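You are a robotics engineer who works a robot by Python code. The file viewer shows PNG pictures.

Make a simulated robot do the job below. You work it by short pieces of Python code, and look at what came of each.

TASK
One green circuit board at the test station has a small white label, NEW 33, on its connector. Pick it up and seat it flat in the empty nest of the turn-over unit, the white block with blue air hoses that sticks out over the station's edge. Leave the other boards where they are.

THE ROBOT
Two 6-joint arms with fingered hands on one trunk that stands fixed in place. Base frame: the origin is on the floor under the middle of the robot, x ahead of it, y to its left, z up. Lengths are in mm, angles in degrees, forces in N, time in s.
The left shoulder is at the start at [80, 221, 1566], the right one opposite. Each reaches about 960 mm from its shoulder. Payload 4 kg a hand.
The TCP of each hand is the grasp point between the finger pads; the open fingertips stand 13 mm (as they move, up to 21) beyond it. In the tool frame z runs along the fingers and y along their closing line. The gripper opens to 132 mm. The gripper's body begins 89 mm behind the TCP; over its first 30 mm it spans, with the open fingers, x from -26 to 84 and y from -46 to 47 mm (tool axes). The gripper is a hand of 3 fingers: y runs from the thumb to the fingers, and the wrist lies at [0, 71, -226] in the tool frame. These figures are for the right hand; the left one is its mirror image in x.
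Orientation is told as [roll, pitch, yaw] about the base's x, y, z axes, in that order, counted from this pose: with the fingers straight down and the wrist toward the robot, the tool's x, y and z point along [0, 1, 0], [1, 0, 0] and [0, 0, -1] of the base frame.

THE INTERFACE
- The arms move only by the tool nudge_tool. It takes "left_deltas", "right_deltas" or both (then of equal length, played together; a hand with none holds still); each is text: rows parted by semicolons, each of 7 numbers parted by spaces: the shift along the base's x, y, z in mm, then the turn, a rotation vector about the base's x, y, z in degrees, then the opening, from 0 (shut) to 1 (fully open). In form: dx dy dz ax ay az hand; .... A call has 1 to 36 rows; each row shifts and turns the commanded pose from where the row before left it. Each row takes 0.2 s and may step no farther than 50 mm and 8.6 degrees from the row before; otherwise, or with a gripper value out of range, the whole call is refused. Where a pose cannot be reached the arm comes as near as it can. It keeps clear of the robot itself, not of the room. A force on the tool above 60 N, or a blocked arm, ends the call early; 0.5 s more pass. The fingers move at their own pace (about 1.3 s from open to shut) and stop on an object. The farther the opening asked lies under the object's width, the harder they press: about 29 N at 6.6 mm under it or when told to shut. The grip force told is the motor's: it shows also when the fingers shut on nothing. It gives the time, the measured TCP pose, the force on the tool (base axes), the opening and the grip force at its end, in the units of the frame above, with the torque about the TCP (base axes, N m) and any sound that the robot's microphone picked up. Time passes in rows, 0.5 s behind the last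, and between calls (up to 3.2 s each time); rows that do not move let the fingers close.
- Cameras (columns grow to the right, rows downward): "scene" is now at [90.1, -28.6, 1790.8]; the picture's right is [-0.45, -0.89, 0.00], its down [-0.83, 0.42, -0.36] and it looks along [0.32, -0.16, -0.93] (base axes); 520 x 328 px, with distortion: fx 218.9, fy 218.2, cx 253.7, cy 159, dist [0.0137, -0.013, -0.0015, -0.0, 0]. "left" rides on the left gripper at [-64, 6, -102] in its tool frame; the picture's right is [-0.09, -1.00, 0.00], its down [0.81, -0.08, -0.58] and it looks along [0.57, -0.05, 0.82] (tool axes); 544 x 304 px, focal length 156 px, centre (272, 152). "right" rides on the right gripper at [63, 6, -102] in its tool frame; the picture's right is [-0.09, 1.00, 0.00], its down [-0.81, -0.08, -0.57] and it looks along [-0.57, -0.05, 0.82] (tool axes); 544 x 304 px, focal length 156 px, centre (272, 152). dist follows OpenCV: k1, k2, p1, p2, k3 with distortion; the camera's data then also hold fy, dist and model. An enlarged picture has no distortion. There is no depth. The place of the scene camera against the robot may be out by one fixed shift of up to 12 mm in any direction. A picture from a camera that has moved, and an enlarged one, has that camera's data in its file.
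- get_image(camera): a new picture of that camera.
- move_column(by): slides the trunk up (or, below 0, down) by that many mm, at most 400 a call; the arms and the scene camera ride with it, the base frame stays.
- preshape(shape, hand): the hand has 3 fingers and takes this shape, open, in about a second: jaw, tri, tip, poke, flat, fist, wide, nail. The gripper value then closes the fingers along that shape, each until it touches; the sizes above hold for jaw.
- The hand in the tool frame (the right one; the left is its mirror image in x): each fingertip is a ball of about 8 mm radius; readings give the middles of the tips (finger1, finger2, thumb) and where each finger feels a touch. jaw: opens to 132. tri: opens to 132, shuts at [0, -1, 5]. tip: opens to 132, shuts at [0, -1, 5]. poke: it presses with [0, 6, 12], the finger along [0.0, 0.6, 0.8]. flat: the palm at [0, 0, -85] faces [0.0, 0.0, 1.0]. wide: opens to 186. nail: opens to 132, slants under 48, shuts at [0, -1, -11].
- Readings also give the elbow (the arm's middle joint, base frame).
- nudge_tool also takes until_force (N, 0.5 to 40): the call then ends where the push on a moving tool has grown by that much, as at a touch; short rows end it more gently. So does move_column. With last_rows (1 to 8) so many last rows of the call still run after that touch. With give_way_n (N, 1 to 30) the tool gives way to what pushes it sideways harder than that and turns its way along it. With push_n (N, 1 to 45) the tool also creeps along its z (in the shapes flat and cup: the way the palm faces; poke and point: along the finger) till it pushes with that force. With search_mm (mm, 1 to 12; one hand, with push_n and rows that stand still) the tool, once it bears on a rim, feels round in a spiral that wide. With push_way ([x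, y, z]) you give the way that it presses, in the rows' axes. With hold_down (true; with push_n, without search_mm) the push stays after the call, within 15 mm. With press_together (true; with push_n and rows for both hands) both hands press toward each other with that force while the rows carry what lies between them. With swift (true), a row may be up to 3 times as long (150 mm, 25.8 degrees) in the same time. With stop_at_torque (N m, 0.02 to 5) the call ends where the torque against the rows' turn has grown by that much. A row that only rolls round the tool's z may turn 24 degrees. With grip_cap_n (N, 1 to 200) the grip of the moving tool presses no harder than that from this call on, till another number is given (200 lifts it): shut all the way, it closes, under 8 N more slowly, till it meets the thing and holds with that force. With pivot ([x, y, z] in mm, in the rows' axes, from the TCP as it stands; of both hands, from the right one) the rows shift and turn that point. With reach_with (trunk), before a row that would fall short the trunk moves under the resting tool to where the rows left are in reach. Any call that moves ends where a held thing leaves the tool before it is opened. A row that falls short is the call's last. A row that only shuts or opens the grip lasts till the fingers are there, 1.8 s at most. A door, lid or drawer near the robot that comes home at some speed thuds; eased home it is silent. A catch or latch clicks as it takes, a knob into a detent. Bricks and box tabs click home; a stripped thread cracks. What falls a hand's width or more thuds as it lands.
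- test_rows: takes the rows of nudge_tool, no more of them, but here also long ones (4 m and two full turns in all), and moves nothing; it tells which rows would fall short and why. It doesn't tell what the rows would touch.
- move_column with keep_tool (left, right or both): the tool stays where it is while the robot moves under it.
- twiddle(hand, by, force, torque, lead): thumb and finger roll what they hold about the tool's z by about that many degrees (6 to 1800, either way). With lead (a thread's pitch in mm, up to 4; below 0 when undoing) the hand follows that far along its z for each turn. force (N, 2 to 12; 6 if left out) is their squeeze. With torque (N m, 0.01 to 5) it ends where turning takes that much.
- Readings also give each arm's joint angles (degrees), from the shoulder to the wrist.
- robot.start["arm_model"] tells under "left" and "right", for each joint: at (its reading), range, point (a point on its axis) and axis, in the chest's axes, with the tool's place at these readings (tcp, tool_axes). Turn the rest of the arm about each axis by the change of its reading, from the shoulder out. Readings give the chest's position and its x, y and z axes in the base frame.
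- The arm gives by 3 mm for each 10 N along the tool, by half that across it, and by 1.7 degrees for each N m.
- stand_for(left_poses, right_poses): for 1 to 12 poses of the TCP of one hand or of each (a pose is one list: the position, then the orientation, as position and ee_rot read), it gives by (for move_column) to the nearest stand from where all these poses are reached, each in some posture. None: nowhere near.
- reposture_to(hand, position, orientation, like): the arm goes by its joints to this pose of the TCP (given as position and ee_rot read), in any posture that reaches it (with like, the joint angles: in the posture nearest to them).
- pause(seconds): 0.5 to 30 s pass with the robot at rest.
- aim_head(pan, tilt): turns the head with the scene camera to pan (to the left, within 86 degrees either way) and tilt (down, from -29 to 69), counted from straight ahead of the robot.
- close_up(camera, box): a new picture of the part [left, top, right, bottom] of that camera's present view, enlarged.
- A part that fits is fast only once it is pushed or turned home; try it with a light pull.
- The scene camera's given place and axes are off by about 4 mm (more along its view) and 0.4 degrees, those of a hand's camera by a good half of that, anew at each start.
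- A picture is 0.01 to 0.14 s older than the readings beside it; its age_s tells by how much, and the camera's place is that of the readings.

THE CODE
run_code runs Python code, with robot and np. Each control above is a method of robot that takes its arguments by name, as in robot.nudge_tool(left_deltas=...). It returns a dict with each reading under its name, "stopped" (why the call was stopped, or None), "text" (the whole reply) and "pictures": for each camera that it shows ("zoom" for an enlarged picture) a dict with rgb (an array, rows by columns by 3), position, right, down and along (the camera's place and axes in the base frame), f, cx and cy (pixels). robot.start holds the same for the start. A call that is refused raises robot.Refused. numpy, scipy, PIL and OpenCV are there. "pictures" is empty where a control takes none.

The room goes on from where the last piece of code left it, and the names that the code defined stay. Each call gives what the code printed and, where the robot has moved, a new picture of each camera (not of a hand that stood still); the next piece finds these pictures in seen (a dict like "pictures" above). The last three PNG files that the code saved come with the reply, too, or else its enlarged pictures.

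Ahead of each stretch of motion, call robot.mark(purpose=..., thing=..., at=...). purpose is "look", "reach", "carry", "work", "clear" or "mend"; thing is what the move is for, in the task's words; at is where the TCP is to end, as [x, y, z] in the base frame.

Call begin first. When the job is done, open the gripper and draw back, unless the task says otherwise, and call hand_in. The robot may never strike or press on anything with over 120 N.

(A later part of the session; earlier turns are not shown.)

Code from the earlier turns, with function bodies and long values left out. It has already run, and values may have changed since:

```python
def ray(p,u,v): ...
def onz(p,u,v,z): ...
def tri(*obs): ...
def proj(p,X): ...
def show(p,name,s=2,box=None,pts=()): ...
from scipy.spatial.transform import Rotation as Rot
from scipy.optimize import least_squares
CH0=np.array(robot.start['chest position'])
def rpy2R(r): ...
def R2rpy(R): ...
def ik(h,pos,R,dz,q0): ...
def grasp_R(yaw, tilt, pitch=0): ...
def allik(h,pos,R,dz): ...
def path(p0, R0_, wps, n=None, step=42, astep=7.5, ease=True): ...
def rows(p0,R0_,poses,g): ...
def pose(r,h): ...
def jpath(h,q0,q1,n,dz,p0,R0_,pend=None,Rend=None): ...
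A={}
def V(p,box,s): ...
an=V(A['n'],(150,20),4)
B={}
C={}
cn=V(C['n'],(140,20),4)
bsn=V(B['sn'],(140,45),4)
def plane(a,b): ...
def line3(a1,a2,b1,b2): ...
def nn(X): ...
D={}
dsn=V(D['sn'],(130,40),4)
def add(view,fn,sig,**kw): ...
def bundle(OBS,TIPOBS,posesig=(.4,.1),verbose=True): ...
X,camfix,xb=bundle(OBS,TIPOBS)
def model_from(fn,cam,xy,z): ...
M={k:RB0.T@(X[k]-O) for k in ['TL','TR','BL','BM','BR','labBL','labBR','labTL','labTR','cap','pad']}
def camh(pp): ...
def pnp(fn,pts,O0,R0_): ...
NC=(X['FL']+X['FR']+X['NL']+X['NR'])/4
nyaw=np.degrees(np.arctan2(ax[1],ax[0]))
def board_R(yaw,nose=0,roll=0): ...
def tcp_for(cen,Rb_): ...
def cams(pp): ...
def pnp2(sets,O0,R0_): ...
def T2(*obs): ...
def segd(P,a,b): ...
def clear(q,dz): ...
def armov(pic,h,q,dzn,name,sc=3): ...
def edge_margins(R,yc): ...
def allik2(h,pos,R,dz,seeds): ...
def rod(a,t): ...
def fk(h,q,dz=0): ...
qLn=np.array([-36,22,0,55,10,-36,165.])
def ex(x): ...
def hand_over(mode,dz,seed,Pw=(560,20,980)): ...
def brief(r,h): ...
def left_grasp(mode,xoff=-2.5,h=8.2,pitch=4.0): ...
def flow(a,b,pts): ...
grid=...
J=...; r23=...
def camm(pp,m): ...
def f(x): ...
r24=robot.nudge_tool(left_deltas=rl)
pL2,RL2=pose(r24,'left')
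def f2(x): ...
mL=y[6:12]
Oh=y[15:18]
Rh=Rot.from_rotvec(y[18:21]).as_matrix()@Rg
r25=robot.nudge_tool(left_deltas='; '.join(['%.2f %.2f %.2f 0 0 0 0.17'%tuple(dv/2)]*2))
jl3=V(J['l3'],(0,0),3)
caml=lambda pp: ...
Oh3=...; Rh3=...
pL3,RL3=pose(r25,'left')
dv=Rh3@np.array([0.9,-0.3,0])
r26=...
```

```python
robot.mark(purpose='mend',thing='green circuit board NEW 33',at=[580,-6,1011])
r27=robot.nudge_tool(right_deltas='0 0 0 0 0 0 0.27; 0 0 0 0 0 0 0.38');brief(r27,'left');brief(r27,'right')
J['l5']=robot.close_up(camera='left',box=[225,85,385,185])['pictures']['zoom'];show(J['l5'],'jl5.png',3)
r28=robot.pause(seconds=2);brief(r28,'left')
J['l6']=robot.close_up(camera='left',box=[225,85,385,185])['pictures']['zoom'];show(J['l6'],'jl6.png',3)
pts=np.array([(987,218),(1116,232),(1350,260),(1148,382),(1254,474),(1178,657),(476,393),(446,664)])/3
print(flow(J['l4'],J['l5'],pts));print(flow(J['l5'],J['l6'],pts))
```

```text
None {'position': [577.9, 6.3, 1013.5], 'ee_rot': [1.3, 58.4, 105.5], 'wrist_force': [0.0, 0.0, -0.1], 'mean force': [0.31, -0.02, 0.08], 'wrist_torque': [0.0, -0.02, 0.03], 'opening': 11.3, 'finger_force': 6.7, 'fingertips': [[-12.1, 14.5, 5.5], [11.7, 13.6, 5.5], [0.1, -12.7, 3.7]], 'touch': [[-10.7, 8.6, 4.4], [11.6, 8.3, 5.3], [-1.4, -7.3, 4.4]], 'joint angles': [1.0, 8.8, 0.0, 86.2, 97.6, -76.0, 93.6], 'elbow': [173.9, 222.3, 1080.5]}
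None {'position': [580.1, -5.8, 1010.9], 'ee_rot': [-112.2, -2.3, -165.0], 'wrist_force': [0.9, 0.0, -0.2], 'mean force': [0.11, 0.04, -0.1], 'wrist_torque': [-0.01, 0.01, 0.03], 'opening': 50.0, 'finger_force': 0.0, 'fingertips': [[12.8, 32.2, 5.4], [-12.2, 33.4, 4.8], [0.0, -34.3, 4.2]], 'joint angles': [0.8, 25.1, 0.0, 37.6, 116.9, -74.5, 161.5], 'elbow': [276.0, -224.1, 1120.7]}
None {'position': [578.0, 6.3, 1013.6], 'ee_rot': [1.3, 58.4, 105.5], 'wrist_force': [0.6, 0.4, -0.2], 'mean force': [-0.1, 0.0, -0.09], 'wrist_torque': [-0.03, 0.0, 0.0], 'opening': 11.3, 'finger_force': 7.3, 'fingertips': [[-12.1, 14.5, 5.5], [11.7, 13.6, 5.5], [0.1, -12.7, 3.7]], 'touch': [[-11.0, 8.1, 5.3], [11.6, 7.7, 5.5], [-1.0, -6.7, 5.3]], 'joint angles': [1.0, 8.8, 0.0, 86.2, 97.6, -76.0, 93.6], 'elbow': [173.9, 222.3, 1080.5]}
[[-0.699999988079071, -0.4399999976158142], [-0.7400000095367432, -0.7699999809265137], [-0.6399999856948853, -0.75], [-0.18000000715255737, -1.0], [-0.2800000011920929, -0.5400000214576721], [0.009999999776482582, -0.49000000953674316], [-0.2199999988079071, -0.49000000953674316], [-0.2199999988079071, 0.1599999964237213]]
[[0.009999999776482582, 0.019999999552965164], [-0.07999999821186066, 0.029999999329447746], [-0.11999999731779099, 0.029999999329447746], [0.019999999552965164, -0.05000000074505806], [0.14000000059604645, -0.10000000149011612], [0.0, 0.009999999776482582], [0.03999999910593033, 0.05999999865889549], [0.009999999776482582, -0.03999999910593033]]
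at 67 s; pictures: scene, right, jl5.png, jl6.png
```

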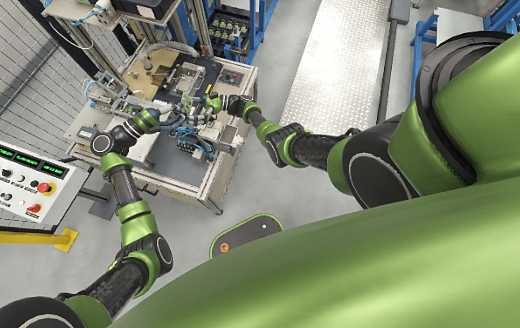

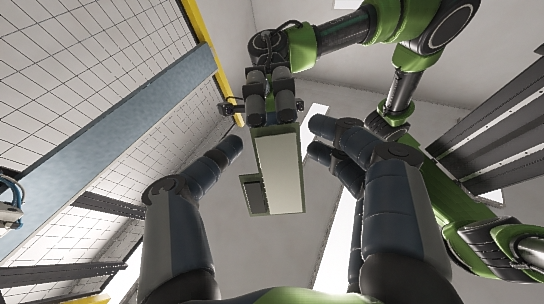

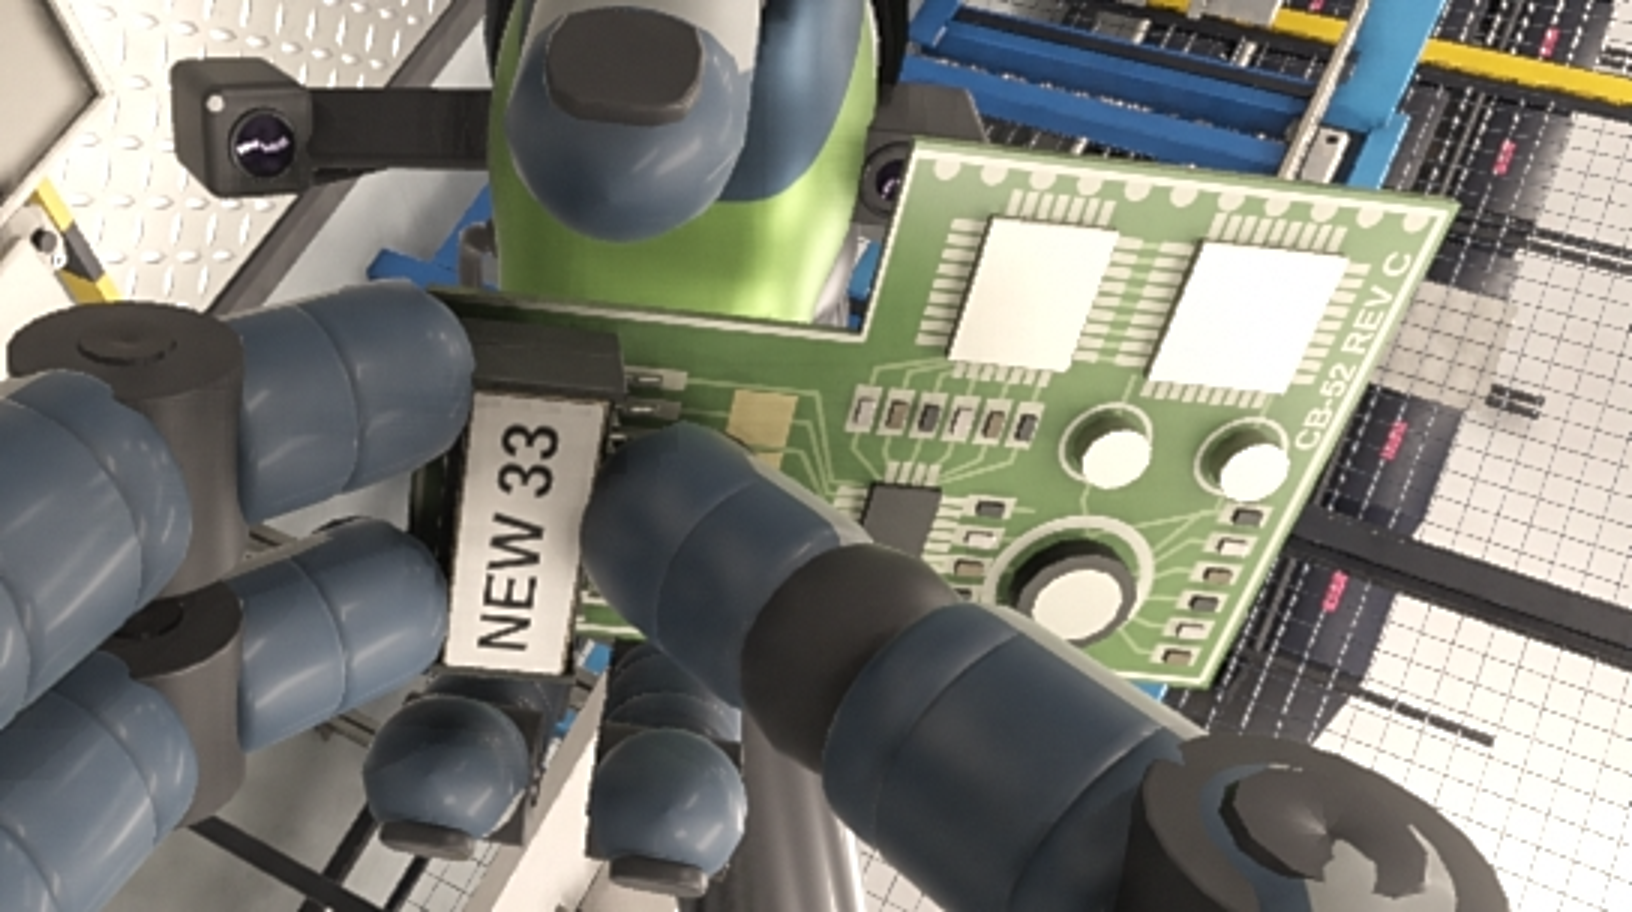

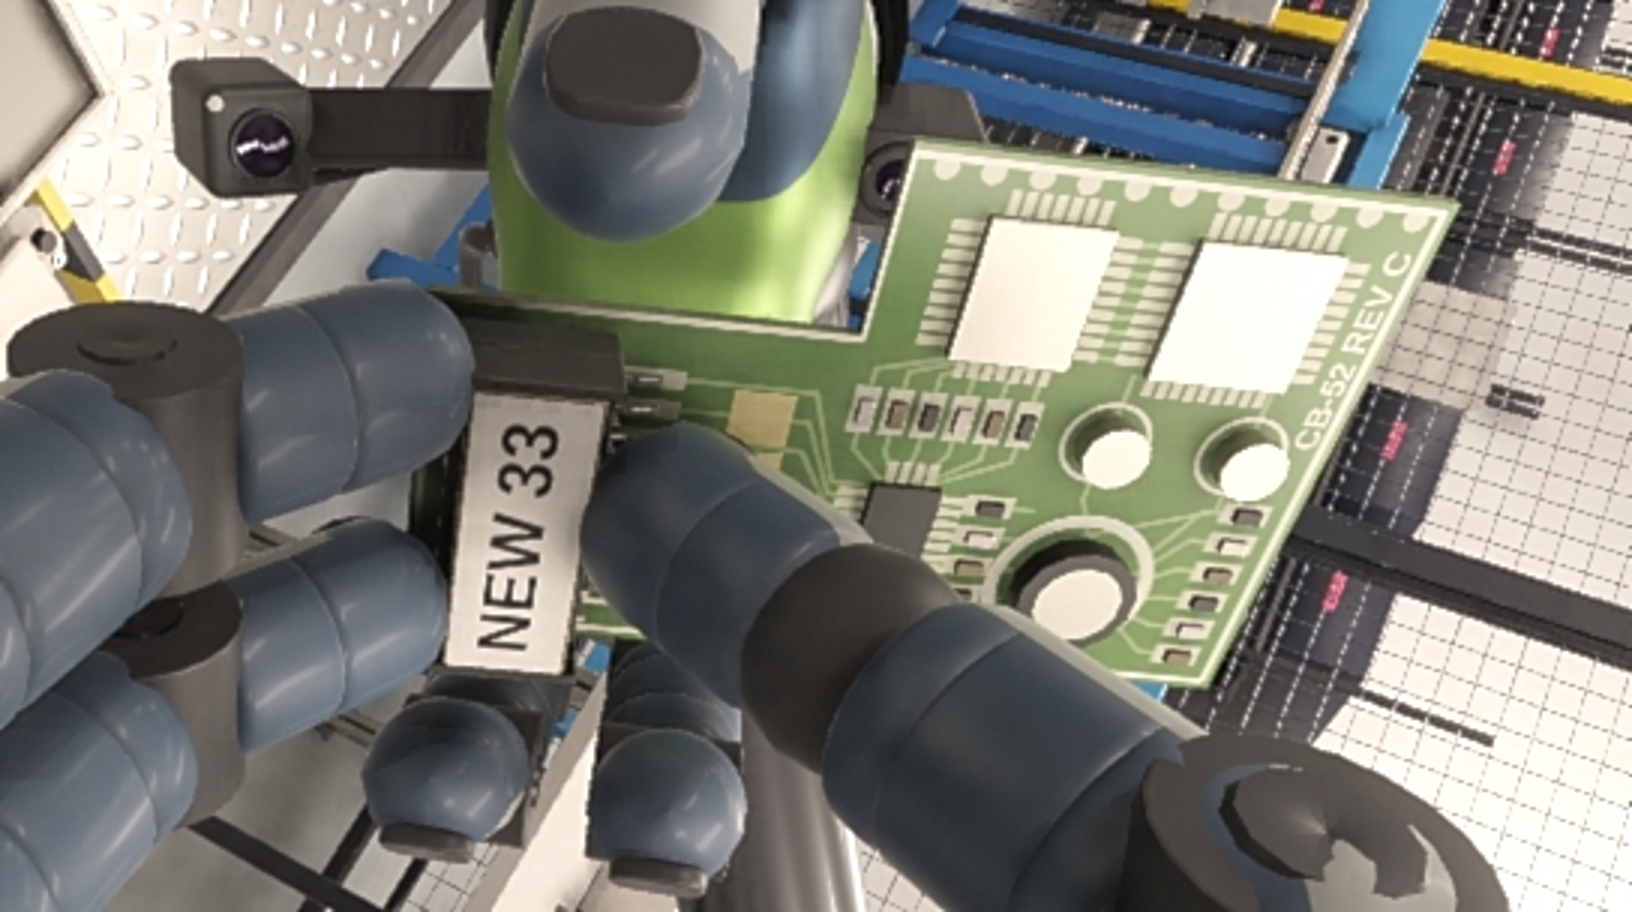

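```python
jl6=V(J['l6'],(0,0),3)
LP6=dict(BM=(913,138),BL=(1456,202),TL=(1211,689),notch=(866,340),labBR=(476,392),labBL=(605,404),labTL=(564,673),labTR=(446,664),c2=(1254,471),c3=(1115,460),r1=(1177,656),r6=(1246,516),pad=(796,394),cap=(1076,604))
O6,R6=pnp2([(caml,jl6,LP6,1)],Oh3,Rh3)
pL,RL=pose(r28,'left');pR,RR=pose(r28,'right')
OtL=RL.T@(O6-pL);RtL=RL.T@R6
print([(R6.T@(pL+RL@np.array(t)-O6)).round(1) for t in r28['left_fingertips']])
def tcpL(cen,Rb_):
    Ob_=cen-Rb_@np.array([-8.5,31.95,0]);R_=Rb_@RtL.T
    return Ob_-R_@OtL,R_
dzn=r28['chest position'][2]-CH0[2]
pS,RS=tcpL(np.r_[NC[:2],781.],board_R(nyaw+180));print('seat',pS,R2rpy(RS))
for up in (0,30,80):
    q,e=ik('left',pS+[0,0,up],RS,dzn,qLn);print(up,q.round(0),round(e,1))
qLa=q;qL_=np.array(r28['left_joint angles']);qR_=np.array(r28['right_joint angles'])
back=pR-35*RR[:,2]
offR=pR-fk('right',qR_,dzn)[0]
qRb,e=ik('right',back-offR,RR,dzn,qR_);qRe=qRb+[32,3,0,6,0,0,0];print(qRb.round(0),e)
nL=24
PR=path(pR,RR,[(back,RR)],n=3,ease=False)+jpath('right',qRb,qRe,11,dzn,back,RR)
PL=[(pL,RL)]*3+jpath('left',qL_,qLa,nL,dzn,pL,RL,pS+[0,0,80],RS)
PL+=path(pS+[0,0,80],RS,[(pS+[0,0,30],RS)],n=4)
PR+=[PR[-1]]*(len(PL)-len(PR))
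handpts=np.array([[0,35,5],[0,-35,5],[0,55,-35],[0,-55,-35],[0,0,-100],[0,35,-160],[0,71,-226]])
for i,((p1,R1),(p2,R2)) in enumerate(zip(PR,PL)):
    Bp=p2+R2@OtL+grid@(R2@RtL).T
    HR=p1+np.r_[handpts,[[70,6,-102]]]@R1.T;HL=p2+np.r_[handpts*[1,.6,1],[[-70,6,-102]]]@R2.T
    print(i,p2.round(0),'board low',Bp[:,2].min().round(),'board-right',np.linalg.norm(Bp[:,None]-HR[None],axis=2).min().round(),'hands',np.linalg.norm(HL[:,None]-HR[None],axis=2).min().round(),'Rlow',HR[:,2].min().round(),p1.round(0))
rr=rows(pR,RR,PR,.38);rl=rows(pL,RL,PL,0)
print(robot.test_rows(left_deltas=rl,right_deltas=rr)['text'])
```

```text
rms 0.92 O [ 577.6   -5.2 1003.2] nose up 57.8 top edge up -0.7 yaw 103.1
[array([-15.1, -11.9,   9.1]), array([  8.7, -10.5,   9.4]), array([-3.5, 15.6, 11.3])]
seat [ 537.45699586 -121.81211245  795.87331189] [  0.57671136   0.55891452 136.51769351]
0 [-36.  20.   0.  61.   8. -42. 168.] 0.0
30 [-36.  19.   0.  68.   7. -47. 169.] 0.0
80 [-36.  19.   0.  78.   7. -56. 171.] 0.0
[  4.  34.   0.  19. 116. -82. 154.] 4.848670353230464e-13
0 [ 578.    6. 1014.] board low 995.0 board-right 5.0 hands 40.0 Rlow 903.0 [ 583.  -16. 1006.]
1 [ 578.    6. 1014.] board low 995.0 board-right 16.0 hands 45.0 Rlow 899.0 [ 585.  -27. 1002.]
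2 [ 578.    6. 1014.] board low 995.0 board-right 27.0 hands 52.0 Rlow 895.0 [588. -37. 998.]
3 [ 576.    2. 1008.] board low 989.0 board-right 31.0 hands 50.0 Rlow 897.0 [ 594.  -49. 1000.]
4 [573.  -5. 997.] board low 976.0 board-right 35.0 hands 56.0 Rlow 902.0 [ 605.  -74. 1004.]
5 [569. -14. 984.] board low 962.0 board-right 39.0 hands 78.0 Rlow 907.0 [ 616. -107. 1010.]
6 [564. -22. 971.] board low 948.0 board-right 59.0 hands 106.0 Rlow 913.0 [ 626. -140. 1016.]
7 [560. -29. 959.] board low 935.0 board-right 87.0 hands 137.0 Rlow 919.0 [ 633. -173. 1021.]
8 [556. -35. 948.] board low 923.0 board-right 118.0 hands 169.0 Rlow 926.0 [ 639. -207. 1027.]
9 [553. -41. 938.] board low 912.0 board-right 149.0 hands 200.0 Rlow 932.0 [ 642. -242. 1033.]
10 [549. -46. 928.] board low 902.0 board-right 180.0 hands 229.0 Rlow 938.0 [ 643. -277. 1039.]
11 [546. -51. 919.] board low 893.0 board-right 211.0 hands 258.0 Rlow 944.0 [ 641. -312. 1045.]
12 [543. -55. 911.] board low 885.0 board-right 236.0 hands 281.0 Rlow 949.0 [ 639. -340. 1049.]
13 [541. -59. 904.] board low 878.0 board-right 250.0 hands 291.0 Rlow 952.0 [ 637. -354. 1052.]
14 [539. -64. 898.] board low 872.0 board-right 251.0 hands 288.0 Rlow 952.0 [ 637. -354. 1052.]
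15 [537. -68. 892.] board low 867.0 board-right 253.0 hands 286.0 Rlow 952.0 [ 637. -354. 1052.]
16 [535. -72. 887.] board low 863.0 board-right 255.0 hands 283.0 Rlow 952.0 [ 637. -354. 1052.]
17 [534. -76. 883.] board low 860.0 board-right 256.0 hands 281.0 Rlow 952.0 [ 637. -354. 1052.]
18 [534. -80. 880.] board low 857.0 board-right 257.0 hands 278.0 Rlow 952.0 [ 637. -354. 1052.]
19 [534. -85. 877.] board low 856.0 board-right 258.0 hands 275.0 Rlow 952.0 [ 637. -354. 1052.]
20 [534. -90. 875.] board low 855.0 board-right 258.0 hands 272.0 Rlow 952.0 [ 637. -354. 1052.]
21 [534. -95. 874.] board low 854.0 board-right 257.0 hands 268.0 Rlow 952.0 [ 637. -354. 1052.]
22 [ 534. -101.  873.] board low 855.0 board-right 255.0 hands 263.0 Rlow 952.0 [ 637. -354. 1052.]
23 [ 535. -107.  873.] board low 856.0 board-right 252.0 hands 258.0 Rlow 952.0 [ 637. -354. 1052.]
24 [ 536. -113.  874.] board low 858.0 board-right 248.0 hands 251.0 Rlow 952.0 [ 637. -354. 1052.]
25 [ 537. -119.  875.] board low 860.0 board-right 245.0 hands 244.0 Rlow 952.0 [ 637. -354. 1052.]
26 [ 537. -122.  876.] board low 861.0 board-right 243.0 hands 241.0 Rlow 952.0 [ 637. -354. 1052.]
27 [ 537. -122.  868.] board low 853.0 board-right 249.0 hands 243.0 Rlow 952.0 [ 637. -354. 1052.]
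28 [ 537. -122.  851.] board low 836.0 board-right 262.0 hands 250.0 Rlow 952.0 [ 637. -354. 1052.]
29 [ 537. -122.  834.] board low 819.0 board-right 276.0 hands 255.0 Rlow 952.0 [ 637. -354. 1052.]
30 [ 537. -122.  826.] board low 811.0 board-right 280.0 hands 257.0 Rlow 952.0 [ 637. -354. 1052.]
every row is in reach
left fingertips at the last pose, as now bent (base frame): [[536.0, -104.0, 820.0], [519.0, -121.0, 821.0], [547.0, -131.0, 822.0]]
right fingertips at the last pose, as now bent (base frame): [[609.0, -338.0, 1039.0], [605.0, -345.0, 1062.0], [670.0, -362.0, 1058.0]]
at 67 s; pictures: scene
```

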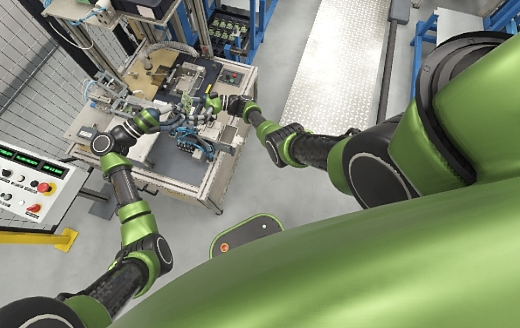

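```python
for k,r_ in (('l',r23),('l2',r24),('l3',r25),('l6',r28)):
    p_,R_=pose(r_,'left');print(k,(R_.T@(J[k]['position']-p_)).round(1),(R_.T@J[k]['along']).round(4))
PL=[(pL,RL)]+PL;PR=PR+[PR[-1]]
rr=rows(pR,RR,PR,.38);rl=rows(pL,RL,PL,0)
robot.mark(purpose='carry',thing='green circuit board NEW 33',at=(pS+[0,0,30]).round(0).tolist())
r29=robot.nudge_tool(left_deltas=rl,right_deltas=rr);brief(r29,'left');brief(r29,'right')
K={}
K['l']=robot.close_up(camera='left',box=[225,85,385,185])['pictures']['zoom'];show(K['l'],'kl.png',3)
K['s']=robot.close_up(camera='scene',box=[185,105,265,165])['pictures']['zoom'];show(K['s'],'ks.png',2.5)
```

```text
l [ -63.7    5.9 -102. ] [ 0.573  -0.0524  0.8179]
l2 [ -63.5    3.7 -102. ] [ 0.5733 -0.0535  0.8176]
l3 [ -62.8    5.  -102.1] [ 0.5737 -0.0525  0.8174]
l6 [ -62.9    6.9 -100.1] [ 0.5742 -0.0554  0.8168]
None {'position': [536.5, -121.9, 825.2], 'ee_rot': [0.6, 0.3, 136.4], 'wrist_force': [-0.6, 0.8, 0.3], 'wrist_torque': [0.02, 0.02, -0.02], 'opening': 11.3, 'finger_force': 7.2, 'fingertips': [[-12.1, 14.5, 5.5], [11.7, 13.6, 5.5], [0.1, -12.7, 3.7]], 'touch': [[-10.8, 6.9, 4.4], [11.8, 7.1, 5.3], [-0.3, -5.8, 4.0]], 'joint angles': [-35.7, 18.8, 0.0, 68.9, 7.4, -47.9, 169.4], 'elbow': [206.2, 128.4, 1101.3]}
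None {'position': [635.8, -354.4, 1052.9], 'ee_rot': [-109.2, 6.6, 163.1], 'wrist_force': [-0.8, 0.3, -0.4], 'wrist_torque': [0.01, 0.0, -0.02], 'opening': 50.7, 'finger_force': 0.1, 'fingertips': [[12.3, 33.2, 4.7], [-12.2, 33.4, 4.8], [0.0, -34.3, 4.2]], 'joint angles': [36.3, 36.1, 0.0, 26.4, 116.5, -81.5, 154.4], 'elbow': [283.8, -369.0, 1167.0]}
at 74 s; pictures: scene, right, left, kl.png, ks.png
```

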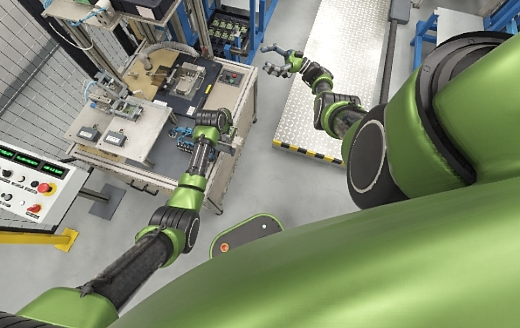

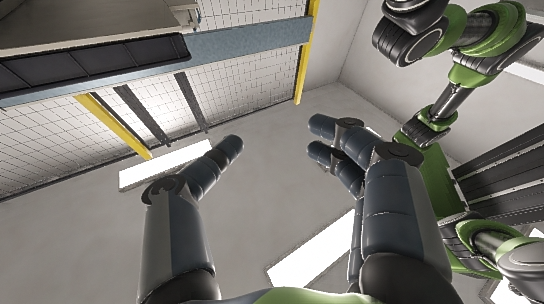

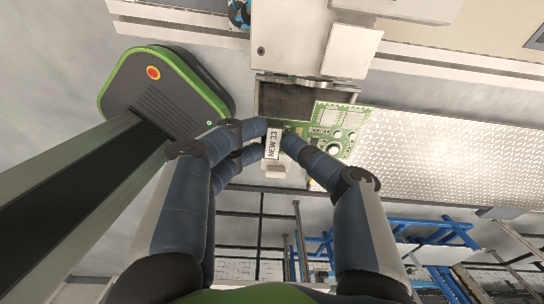

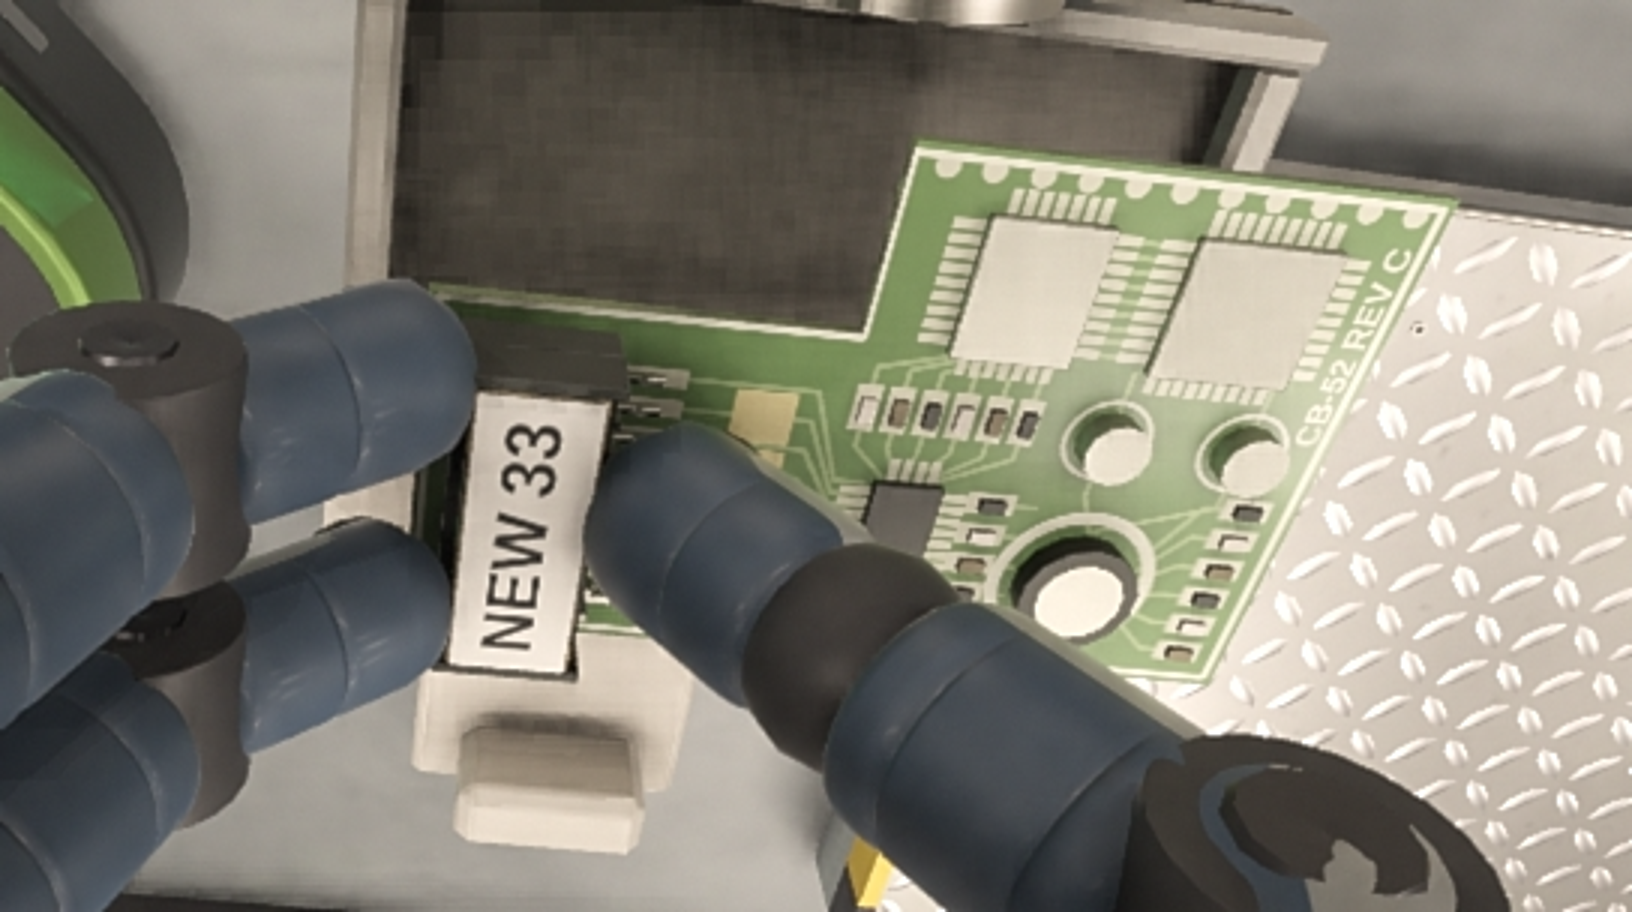

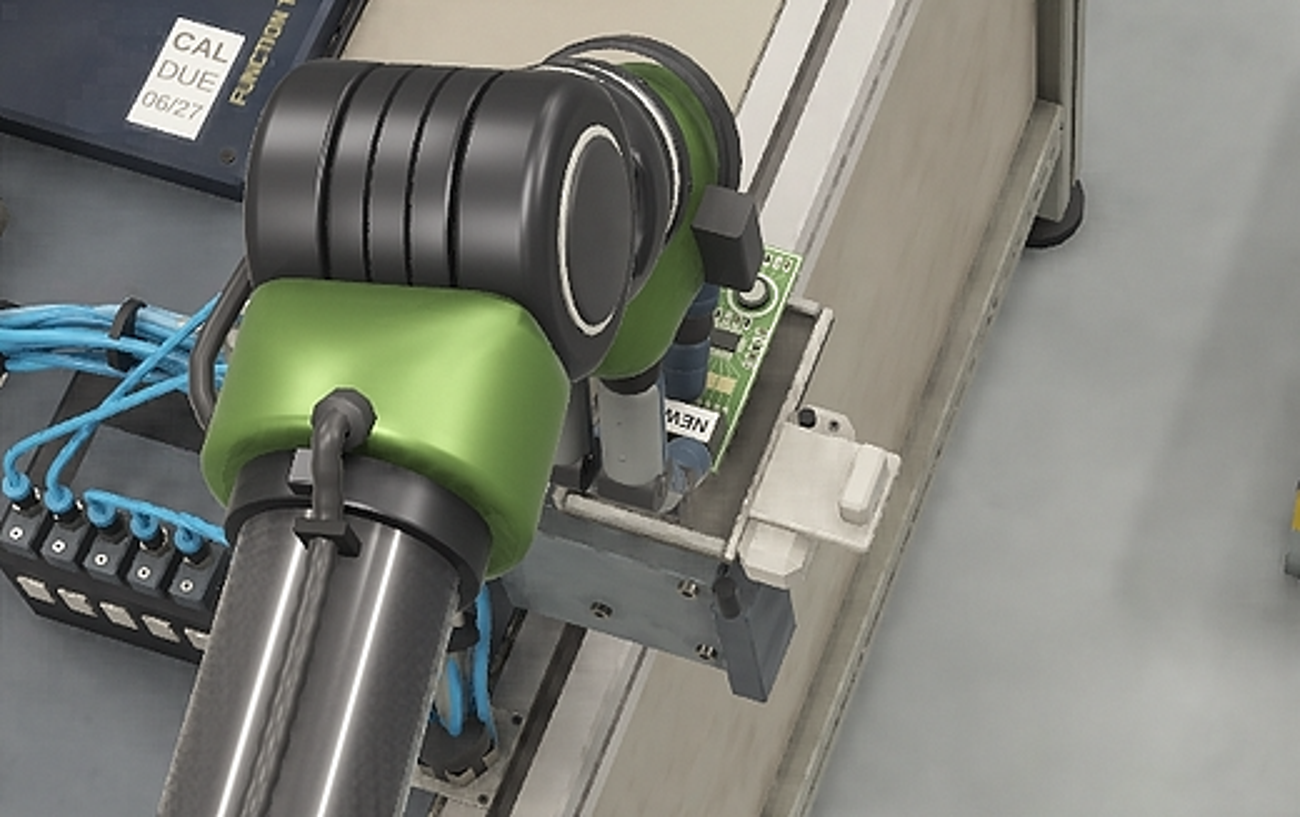

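```python
K['n']=robot.close_up(camera='left',box=[235,62,385,142])['pictures']['zoom'];show(K['n'],'kn.png',3)
K['s2']=robot.close_up(camera='scene',box=[215,116,255,152])['pictures']['zoom'];show(K['s2'],'ks2.png',4,box=(120,0,400,280))
print(flow(J['l6'],K['l'],np.array([(987,218),(1116,232),(1350,260),(1148,382),(1254,474),(1178,657),(476,393),(446,664)])/3))
```

```text
[[0.6800000071525574, -0.3199999928474426], [-20.559999465942383, -2.3399999141693115], [80.36000061035156, -10.3100004196167], [0.5899999737739563, -0.7599999904632568], [115.41999816894531, 29.469999313354492], [154.49000549316406, 99.83999633789062], [-0.07999999821186066, -1.0099999904632568], [35.27000045776367, 97.36000061035156]]
at 74 s; pictures: kn.png, ks2.png
```

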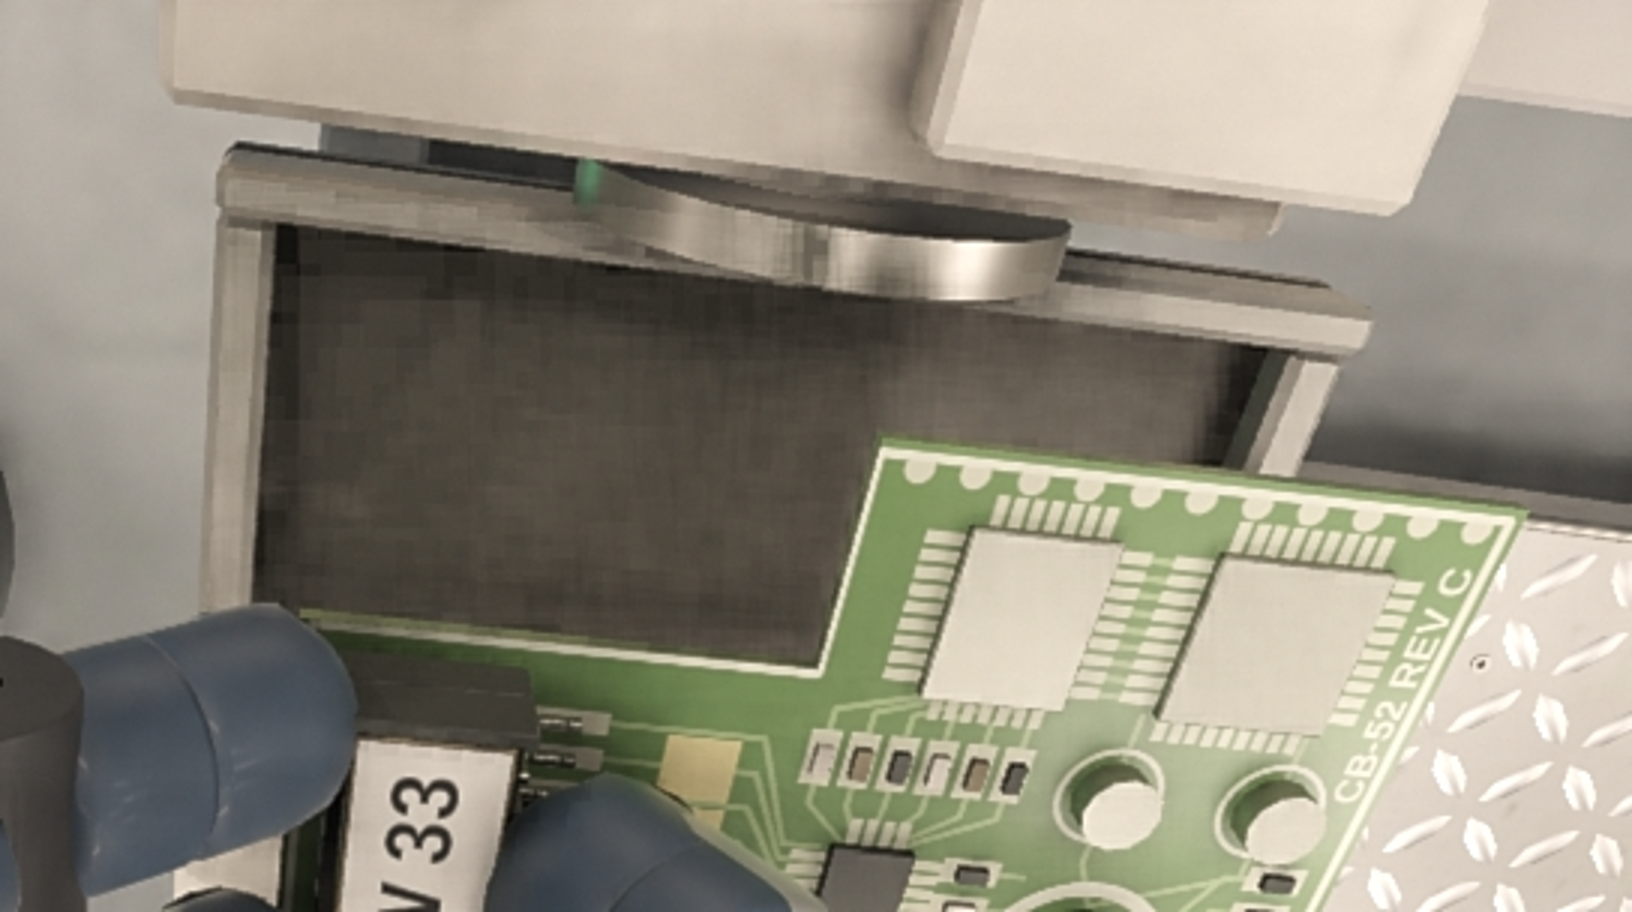

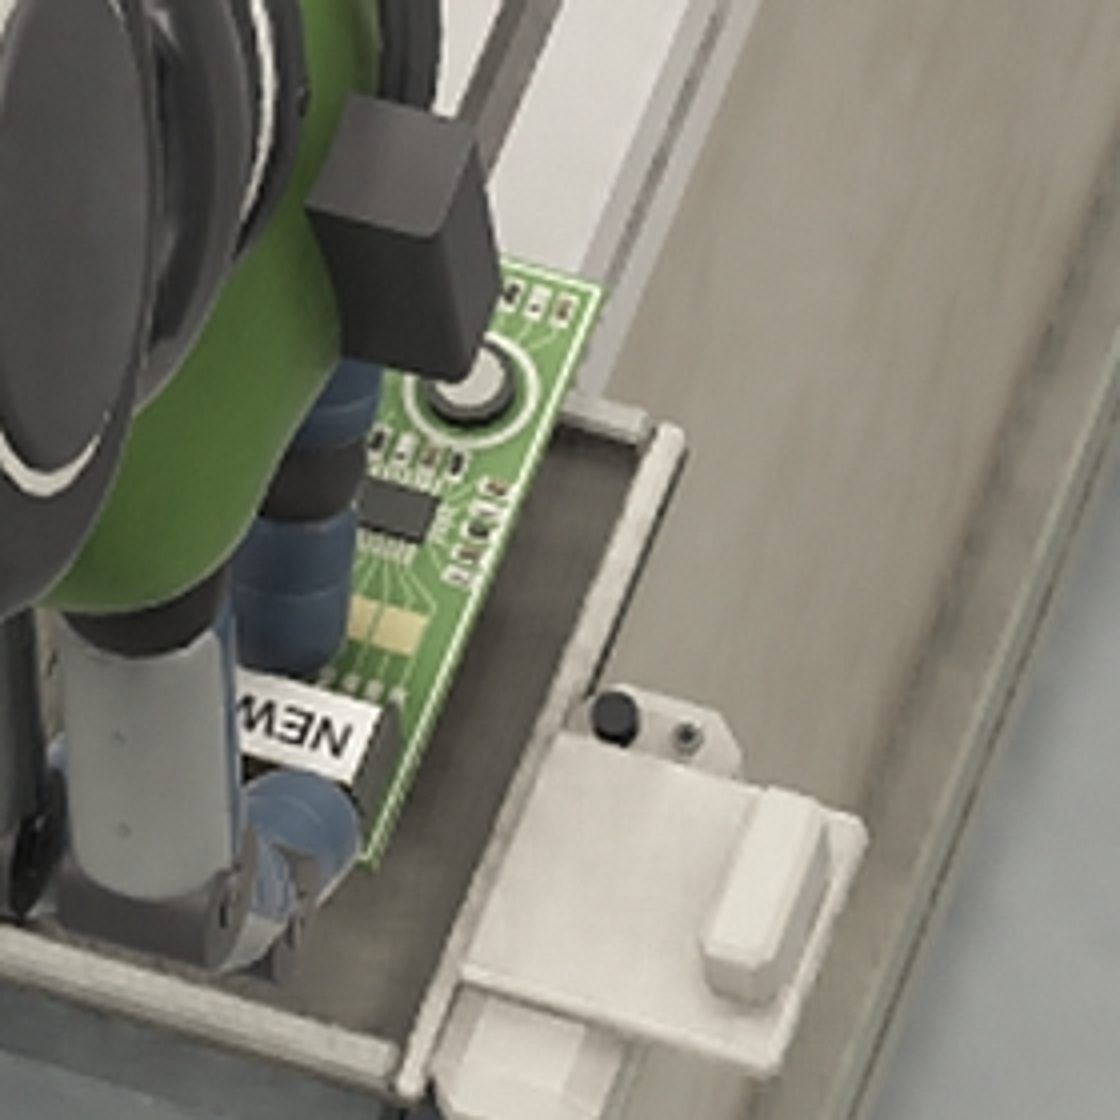

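```python
kl=V(K['l'],(0,0),3);kn=V(K['n'],(0,0),3);ks2=V(K['s2'],(120,0),4)
CAMS={'an':(camfix('hA',A['n']),an),'cn':(camfix('hC',C['n']),cn),'dsn':(camfix('sD',D['sn']),dsn),'bsn':(camfix('sB',B['sn']),bsn),'kn':(caml(K['n']),kn),'ks':(cams(K['s2']),ks2)}
# params: x,y,yaw,zf,La,Wb,hE,hL,hR ; lines
LN=[('farF','dsn',[(372,172),(865,295)]),('farF','kn',[(1268,350),(1228,465)]),
('nearF','an',[(70,765),(533,903)]),('nearF','cn',[(115,728),(545,852)]),
('leftF','dsn',[(372,172),(42,765)]),
('farT','dsn',[(372,137),(878,262)]),('farT','kn',[(1296,355),(1243,470)]),
('nearT','kn',[(277,225),(252,600)]),('nearT','an',[(58,785),(522,925)]),('nearT','cn',[(98,755),(540,882)]),
('leftT','kn',[(277,225),(1340,357)]),
('leftC','kn',[(222,197),(1368,328)]),('rightC','ks',[(668,430),(409,1082)])]
PT=[('FL','dsn',(353,82)),('FR','dsn',(917,254)),('NR','dsn',(562,962)),('FL','an',(213,47)),('FR','an',(793,224)),('NR','an',(543,948)),('NL','an',(20,810)),('FL','cn',(345,185)),('FR','cn',(880,320)),('NR','cn',(556,902)),('NL','cn',(60,794)),('FL','bsn',(345,65)),('FR','bsn',(775,200)),('NR','bsn',(519,803)),('NL','bsn',(73,655)),('FR','ks',(668,430)),('NR','ks',(409,1082)),('NL','kn',(230,198)),('FL','kn',(1360,327))]
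def nestfit(extra=[],extraPT=[],show_=True):
    vs=[k for k in CAMS if k[0]=='k']
    def geo(x):
        c=np.r_[x[:2],0];a=np.radians(x[2]);ea=np.array([np.cos(a),np.sin(a),0]);eb=np.array([-ea[1],ea[0],0]);ez=np.array([0,0,1.])
        zf,La,Wb,hE,hL,hR,Lr,Wr,ch=x[3:12]
        L={'farF':(c+La*ea+zf*ez,eb),'nearF':(c-La*ea+zf*ez,eb),'leftF':(c+Wb*eb+zf*ez,ea),'farT':(c+La*ea+(zf+hE)*ez,eb),'nearT':(c-La*ea+(zf+hE)*ez,eb),'leftT':(c+Wb*eb+(zf+hL-ch)*ez,ea),'leftC':(c+Wr*eb+(zf+hL)*ez,ea),'rightC':(c-Wr*eb+(zf+hR)*ez,ea)}
        Pn={'FL':c+Lr*ea+Wr*eb+(zf+hL)*ez,'NL':c-Lr*ea+Wr*eb+(zf+hL)*ez,'FR':c+Lr*ea-Wr*eb+(zf+hR)*ez,'NR':c-Lr*ea-Wr*eb+(zf+hR)*ez}
        return L,Pn,c,ea,eb
    def cam_(x,k):
        cm=CAMS[k][0]
        if k in vs:
            i=12+3*vs.index(k);cm=dict(cm,position=cm['position']+x[i:i+3])
        return cm
    def f(x):
        L,Pn,*_=geo(x);r=[]
        for ln,k,pts in LN+extra:
            cm=cam_(x,k);P0,dv=L[ln];a=proj(cm,P0-20*dv);b=proj(cm,P0+20*dv);nrm=np.array([b[1]-a[1],a[0]-b[0]]);nrm/=np.linalg.norm(nrm)
            r+=[(np.array(CAMS[k][1](*xy)[1:])-a)@nrm for xy in pts]
        for pn,k,xy in PT+extraPT: r+=list((proj(cam_(x,k),Pn[pn])-CAMS[k][1](*xy)[1:])/1.5)
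        return np.r_[r,x[12:]/3,(x[11]-1.2)/.4]
    s=least_squares(f,np.r_[NC[:2],nyaw,775,44,28,4,6,3,47.3,30,1.2,np.zeros(3*len(vs))])
    sd=np.sqrt(np.diag(np.linalg.inv(s.jac.T@s.jac)))
    print(2*s.cost,len(s.fun),dict(zip('x y yaw zf La Wb hE hL hR Lr Wr ch'.split(),s.x[:12].round(1).tolist())),dict(zip(vs,s.x[12:].reshape(-1,3).round(1).tolist())),sd.round(1))
    return s.x,geo(s.x),(lambda k:cam_(s.x,k))
xn,(LL,PN,cN,ea,eb),camk=nestfit()
shiftL=camk('kn')['position']-CAMS['kn'][0]['position']
camk_l=lambda pp:dict(caml(pp),position=caml(pp)['position']+shiftL)
KP=dict(BM=(917,139),BL=(1459,200),TL=(1213,684),notch=(868,339),labBR=(478,391),labBL=(608,403),labTL=(567,672),labTR=(448,663),c2=(1255,468),c3=(1116,458),r1=(1178,652),r6=(1247,513),pad=(798,393),cap=(1077,602),BR=(431,284))
Ok,Rk=pnp2([(camk_l,kl,KP,1),(lambda pp:camk('ks'),ks2,dict(TL=(604,283),TR=(372,869),labTL=(381,709),labTR=(351,783)),.7)],pS+[0,0,16],board_R(135))
Ok1,Rk1=pnp2([(camk_l,kl,KP,1)],Ok,Rk)
def innest(O_,R_):
    for k in ['TL','TR','BR','BL','BM']:
        w=O_+R_@M[k]-cN;print(k,round(w@ea,1),round(w@eb,1),round(w[2]-xn[3],1),end=' | ')
    print()
innest(Ok,Rk);innest(Ok1,Rk1)
```

```text
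20.23693596280245 71 {'x': 561.5, 'y': -138.4, 'yaw': -44.7, 'zf': 774.2, 'La': 44.2, 'Wb': 27.9, 'hE': 4.0, 'hL': 6.5, 'hR': 2.7, 'Lr': 47.8, 'Wr': 30.1, 'ch': 1.2} {'kn': [3.5, 0.7, 2.5], 'ks': [-0.3, -0.9, -0.1]} [0.2 0.1 0.1 0.4 0.3 0.2 0.3 0.5 0.5 0.2 0.2 0.4 0.2 0.4 0.8 1.3 0.6 2.6]
rms 0.97 O [ 535.5 -123.6  815.4] nose up -0.5 top edge up -0.4 yaw 135.3
rms 0.97 O [ 535.6 -123.3  815.8] nose up -0.8 top edge up -0.5 yaw 135.2
TL 45.0 -25.2 40.3 | TR -38.9 -25.2 41.1 | BR -38.9 9.7 41.4 | BL 44.9 26.6 40.7 | BM -1.1 26.6 41.1 | 
TL 44.8 -25.1 40.4 | TR -39.1 -24.9 41.5 | BR -39.0 10.0 41.9 | BL 44.8 26.7 40.9 | BM -1.2 26.8 41.5 |
at 74 s; pictures: none, as the robot has not moved
```

```python
dv=-3.0*ea-0.8*eb+[0,0,-26]
w=np.array([.15,.3,.3,.17,.08])
robot.mark(purpose='carry',thing='green circuit board NEW 33',at=(pose(r29,'left')[0]+dv+[0,0,-9]).round(0).tolist())
r30=robot.nudge_tool(left_deltas='; '.join('%.2f %.2f %.2f 0 0 0 0'%tuple(dv*k) for k in w));brief(r30,'left')
K['n2']=robot.close_up(camera='left',box=[235,85,395,185])['pictures']['zoom'];show(K['n2'],'kn2.png',3)
K['s3']=robot.close_up(camera='scene',box=[215,116,255,152])['pictures']['zoom'];show(K['s3'],'ks3.png',4,box=(120,0,400,280))
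```

```text
None {'position': [534.8, -119.9, 799.6], 'ee_rot': [0.6, 0.3, 136.4], 'wrist_force': [0.6, -0.2, -0.3], 'wrist_torque': [-0.02, -0.01, 0.01], 'opening': 11.3, 'finger_force': 7.1, 'fingertips': [[-12.1, 14.5, 5.5], [11.7, 13.6, 5.5], [0.1, -12.7, 3.7]], 'touch': [[-11.6, 6.9, 4.8], [12.3, 7.5, 5.1], [0.7, -5.0, 3.5]], 'joint angles': [-35.6, 19.2, 0.0, 63.9, 8.1, -43.4, 168.4], 'elbow': [208.6, 128.3, 1102.9]}
at 76 s; pictures: scene, left, kn2.png, ks3.png
```

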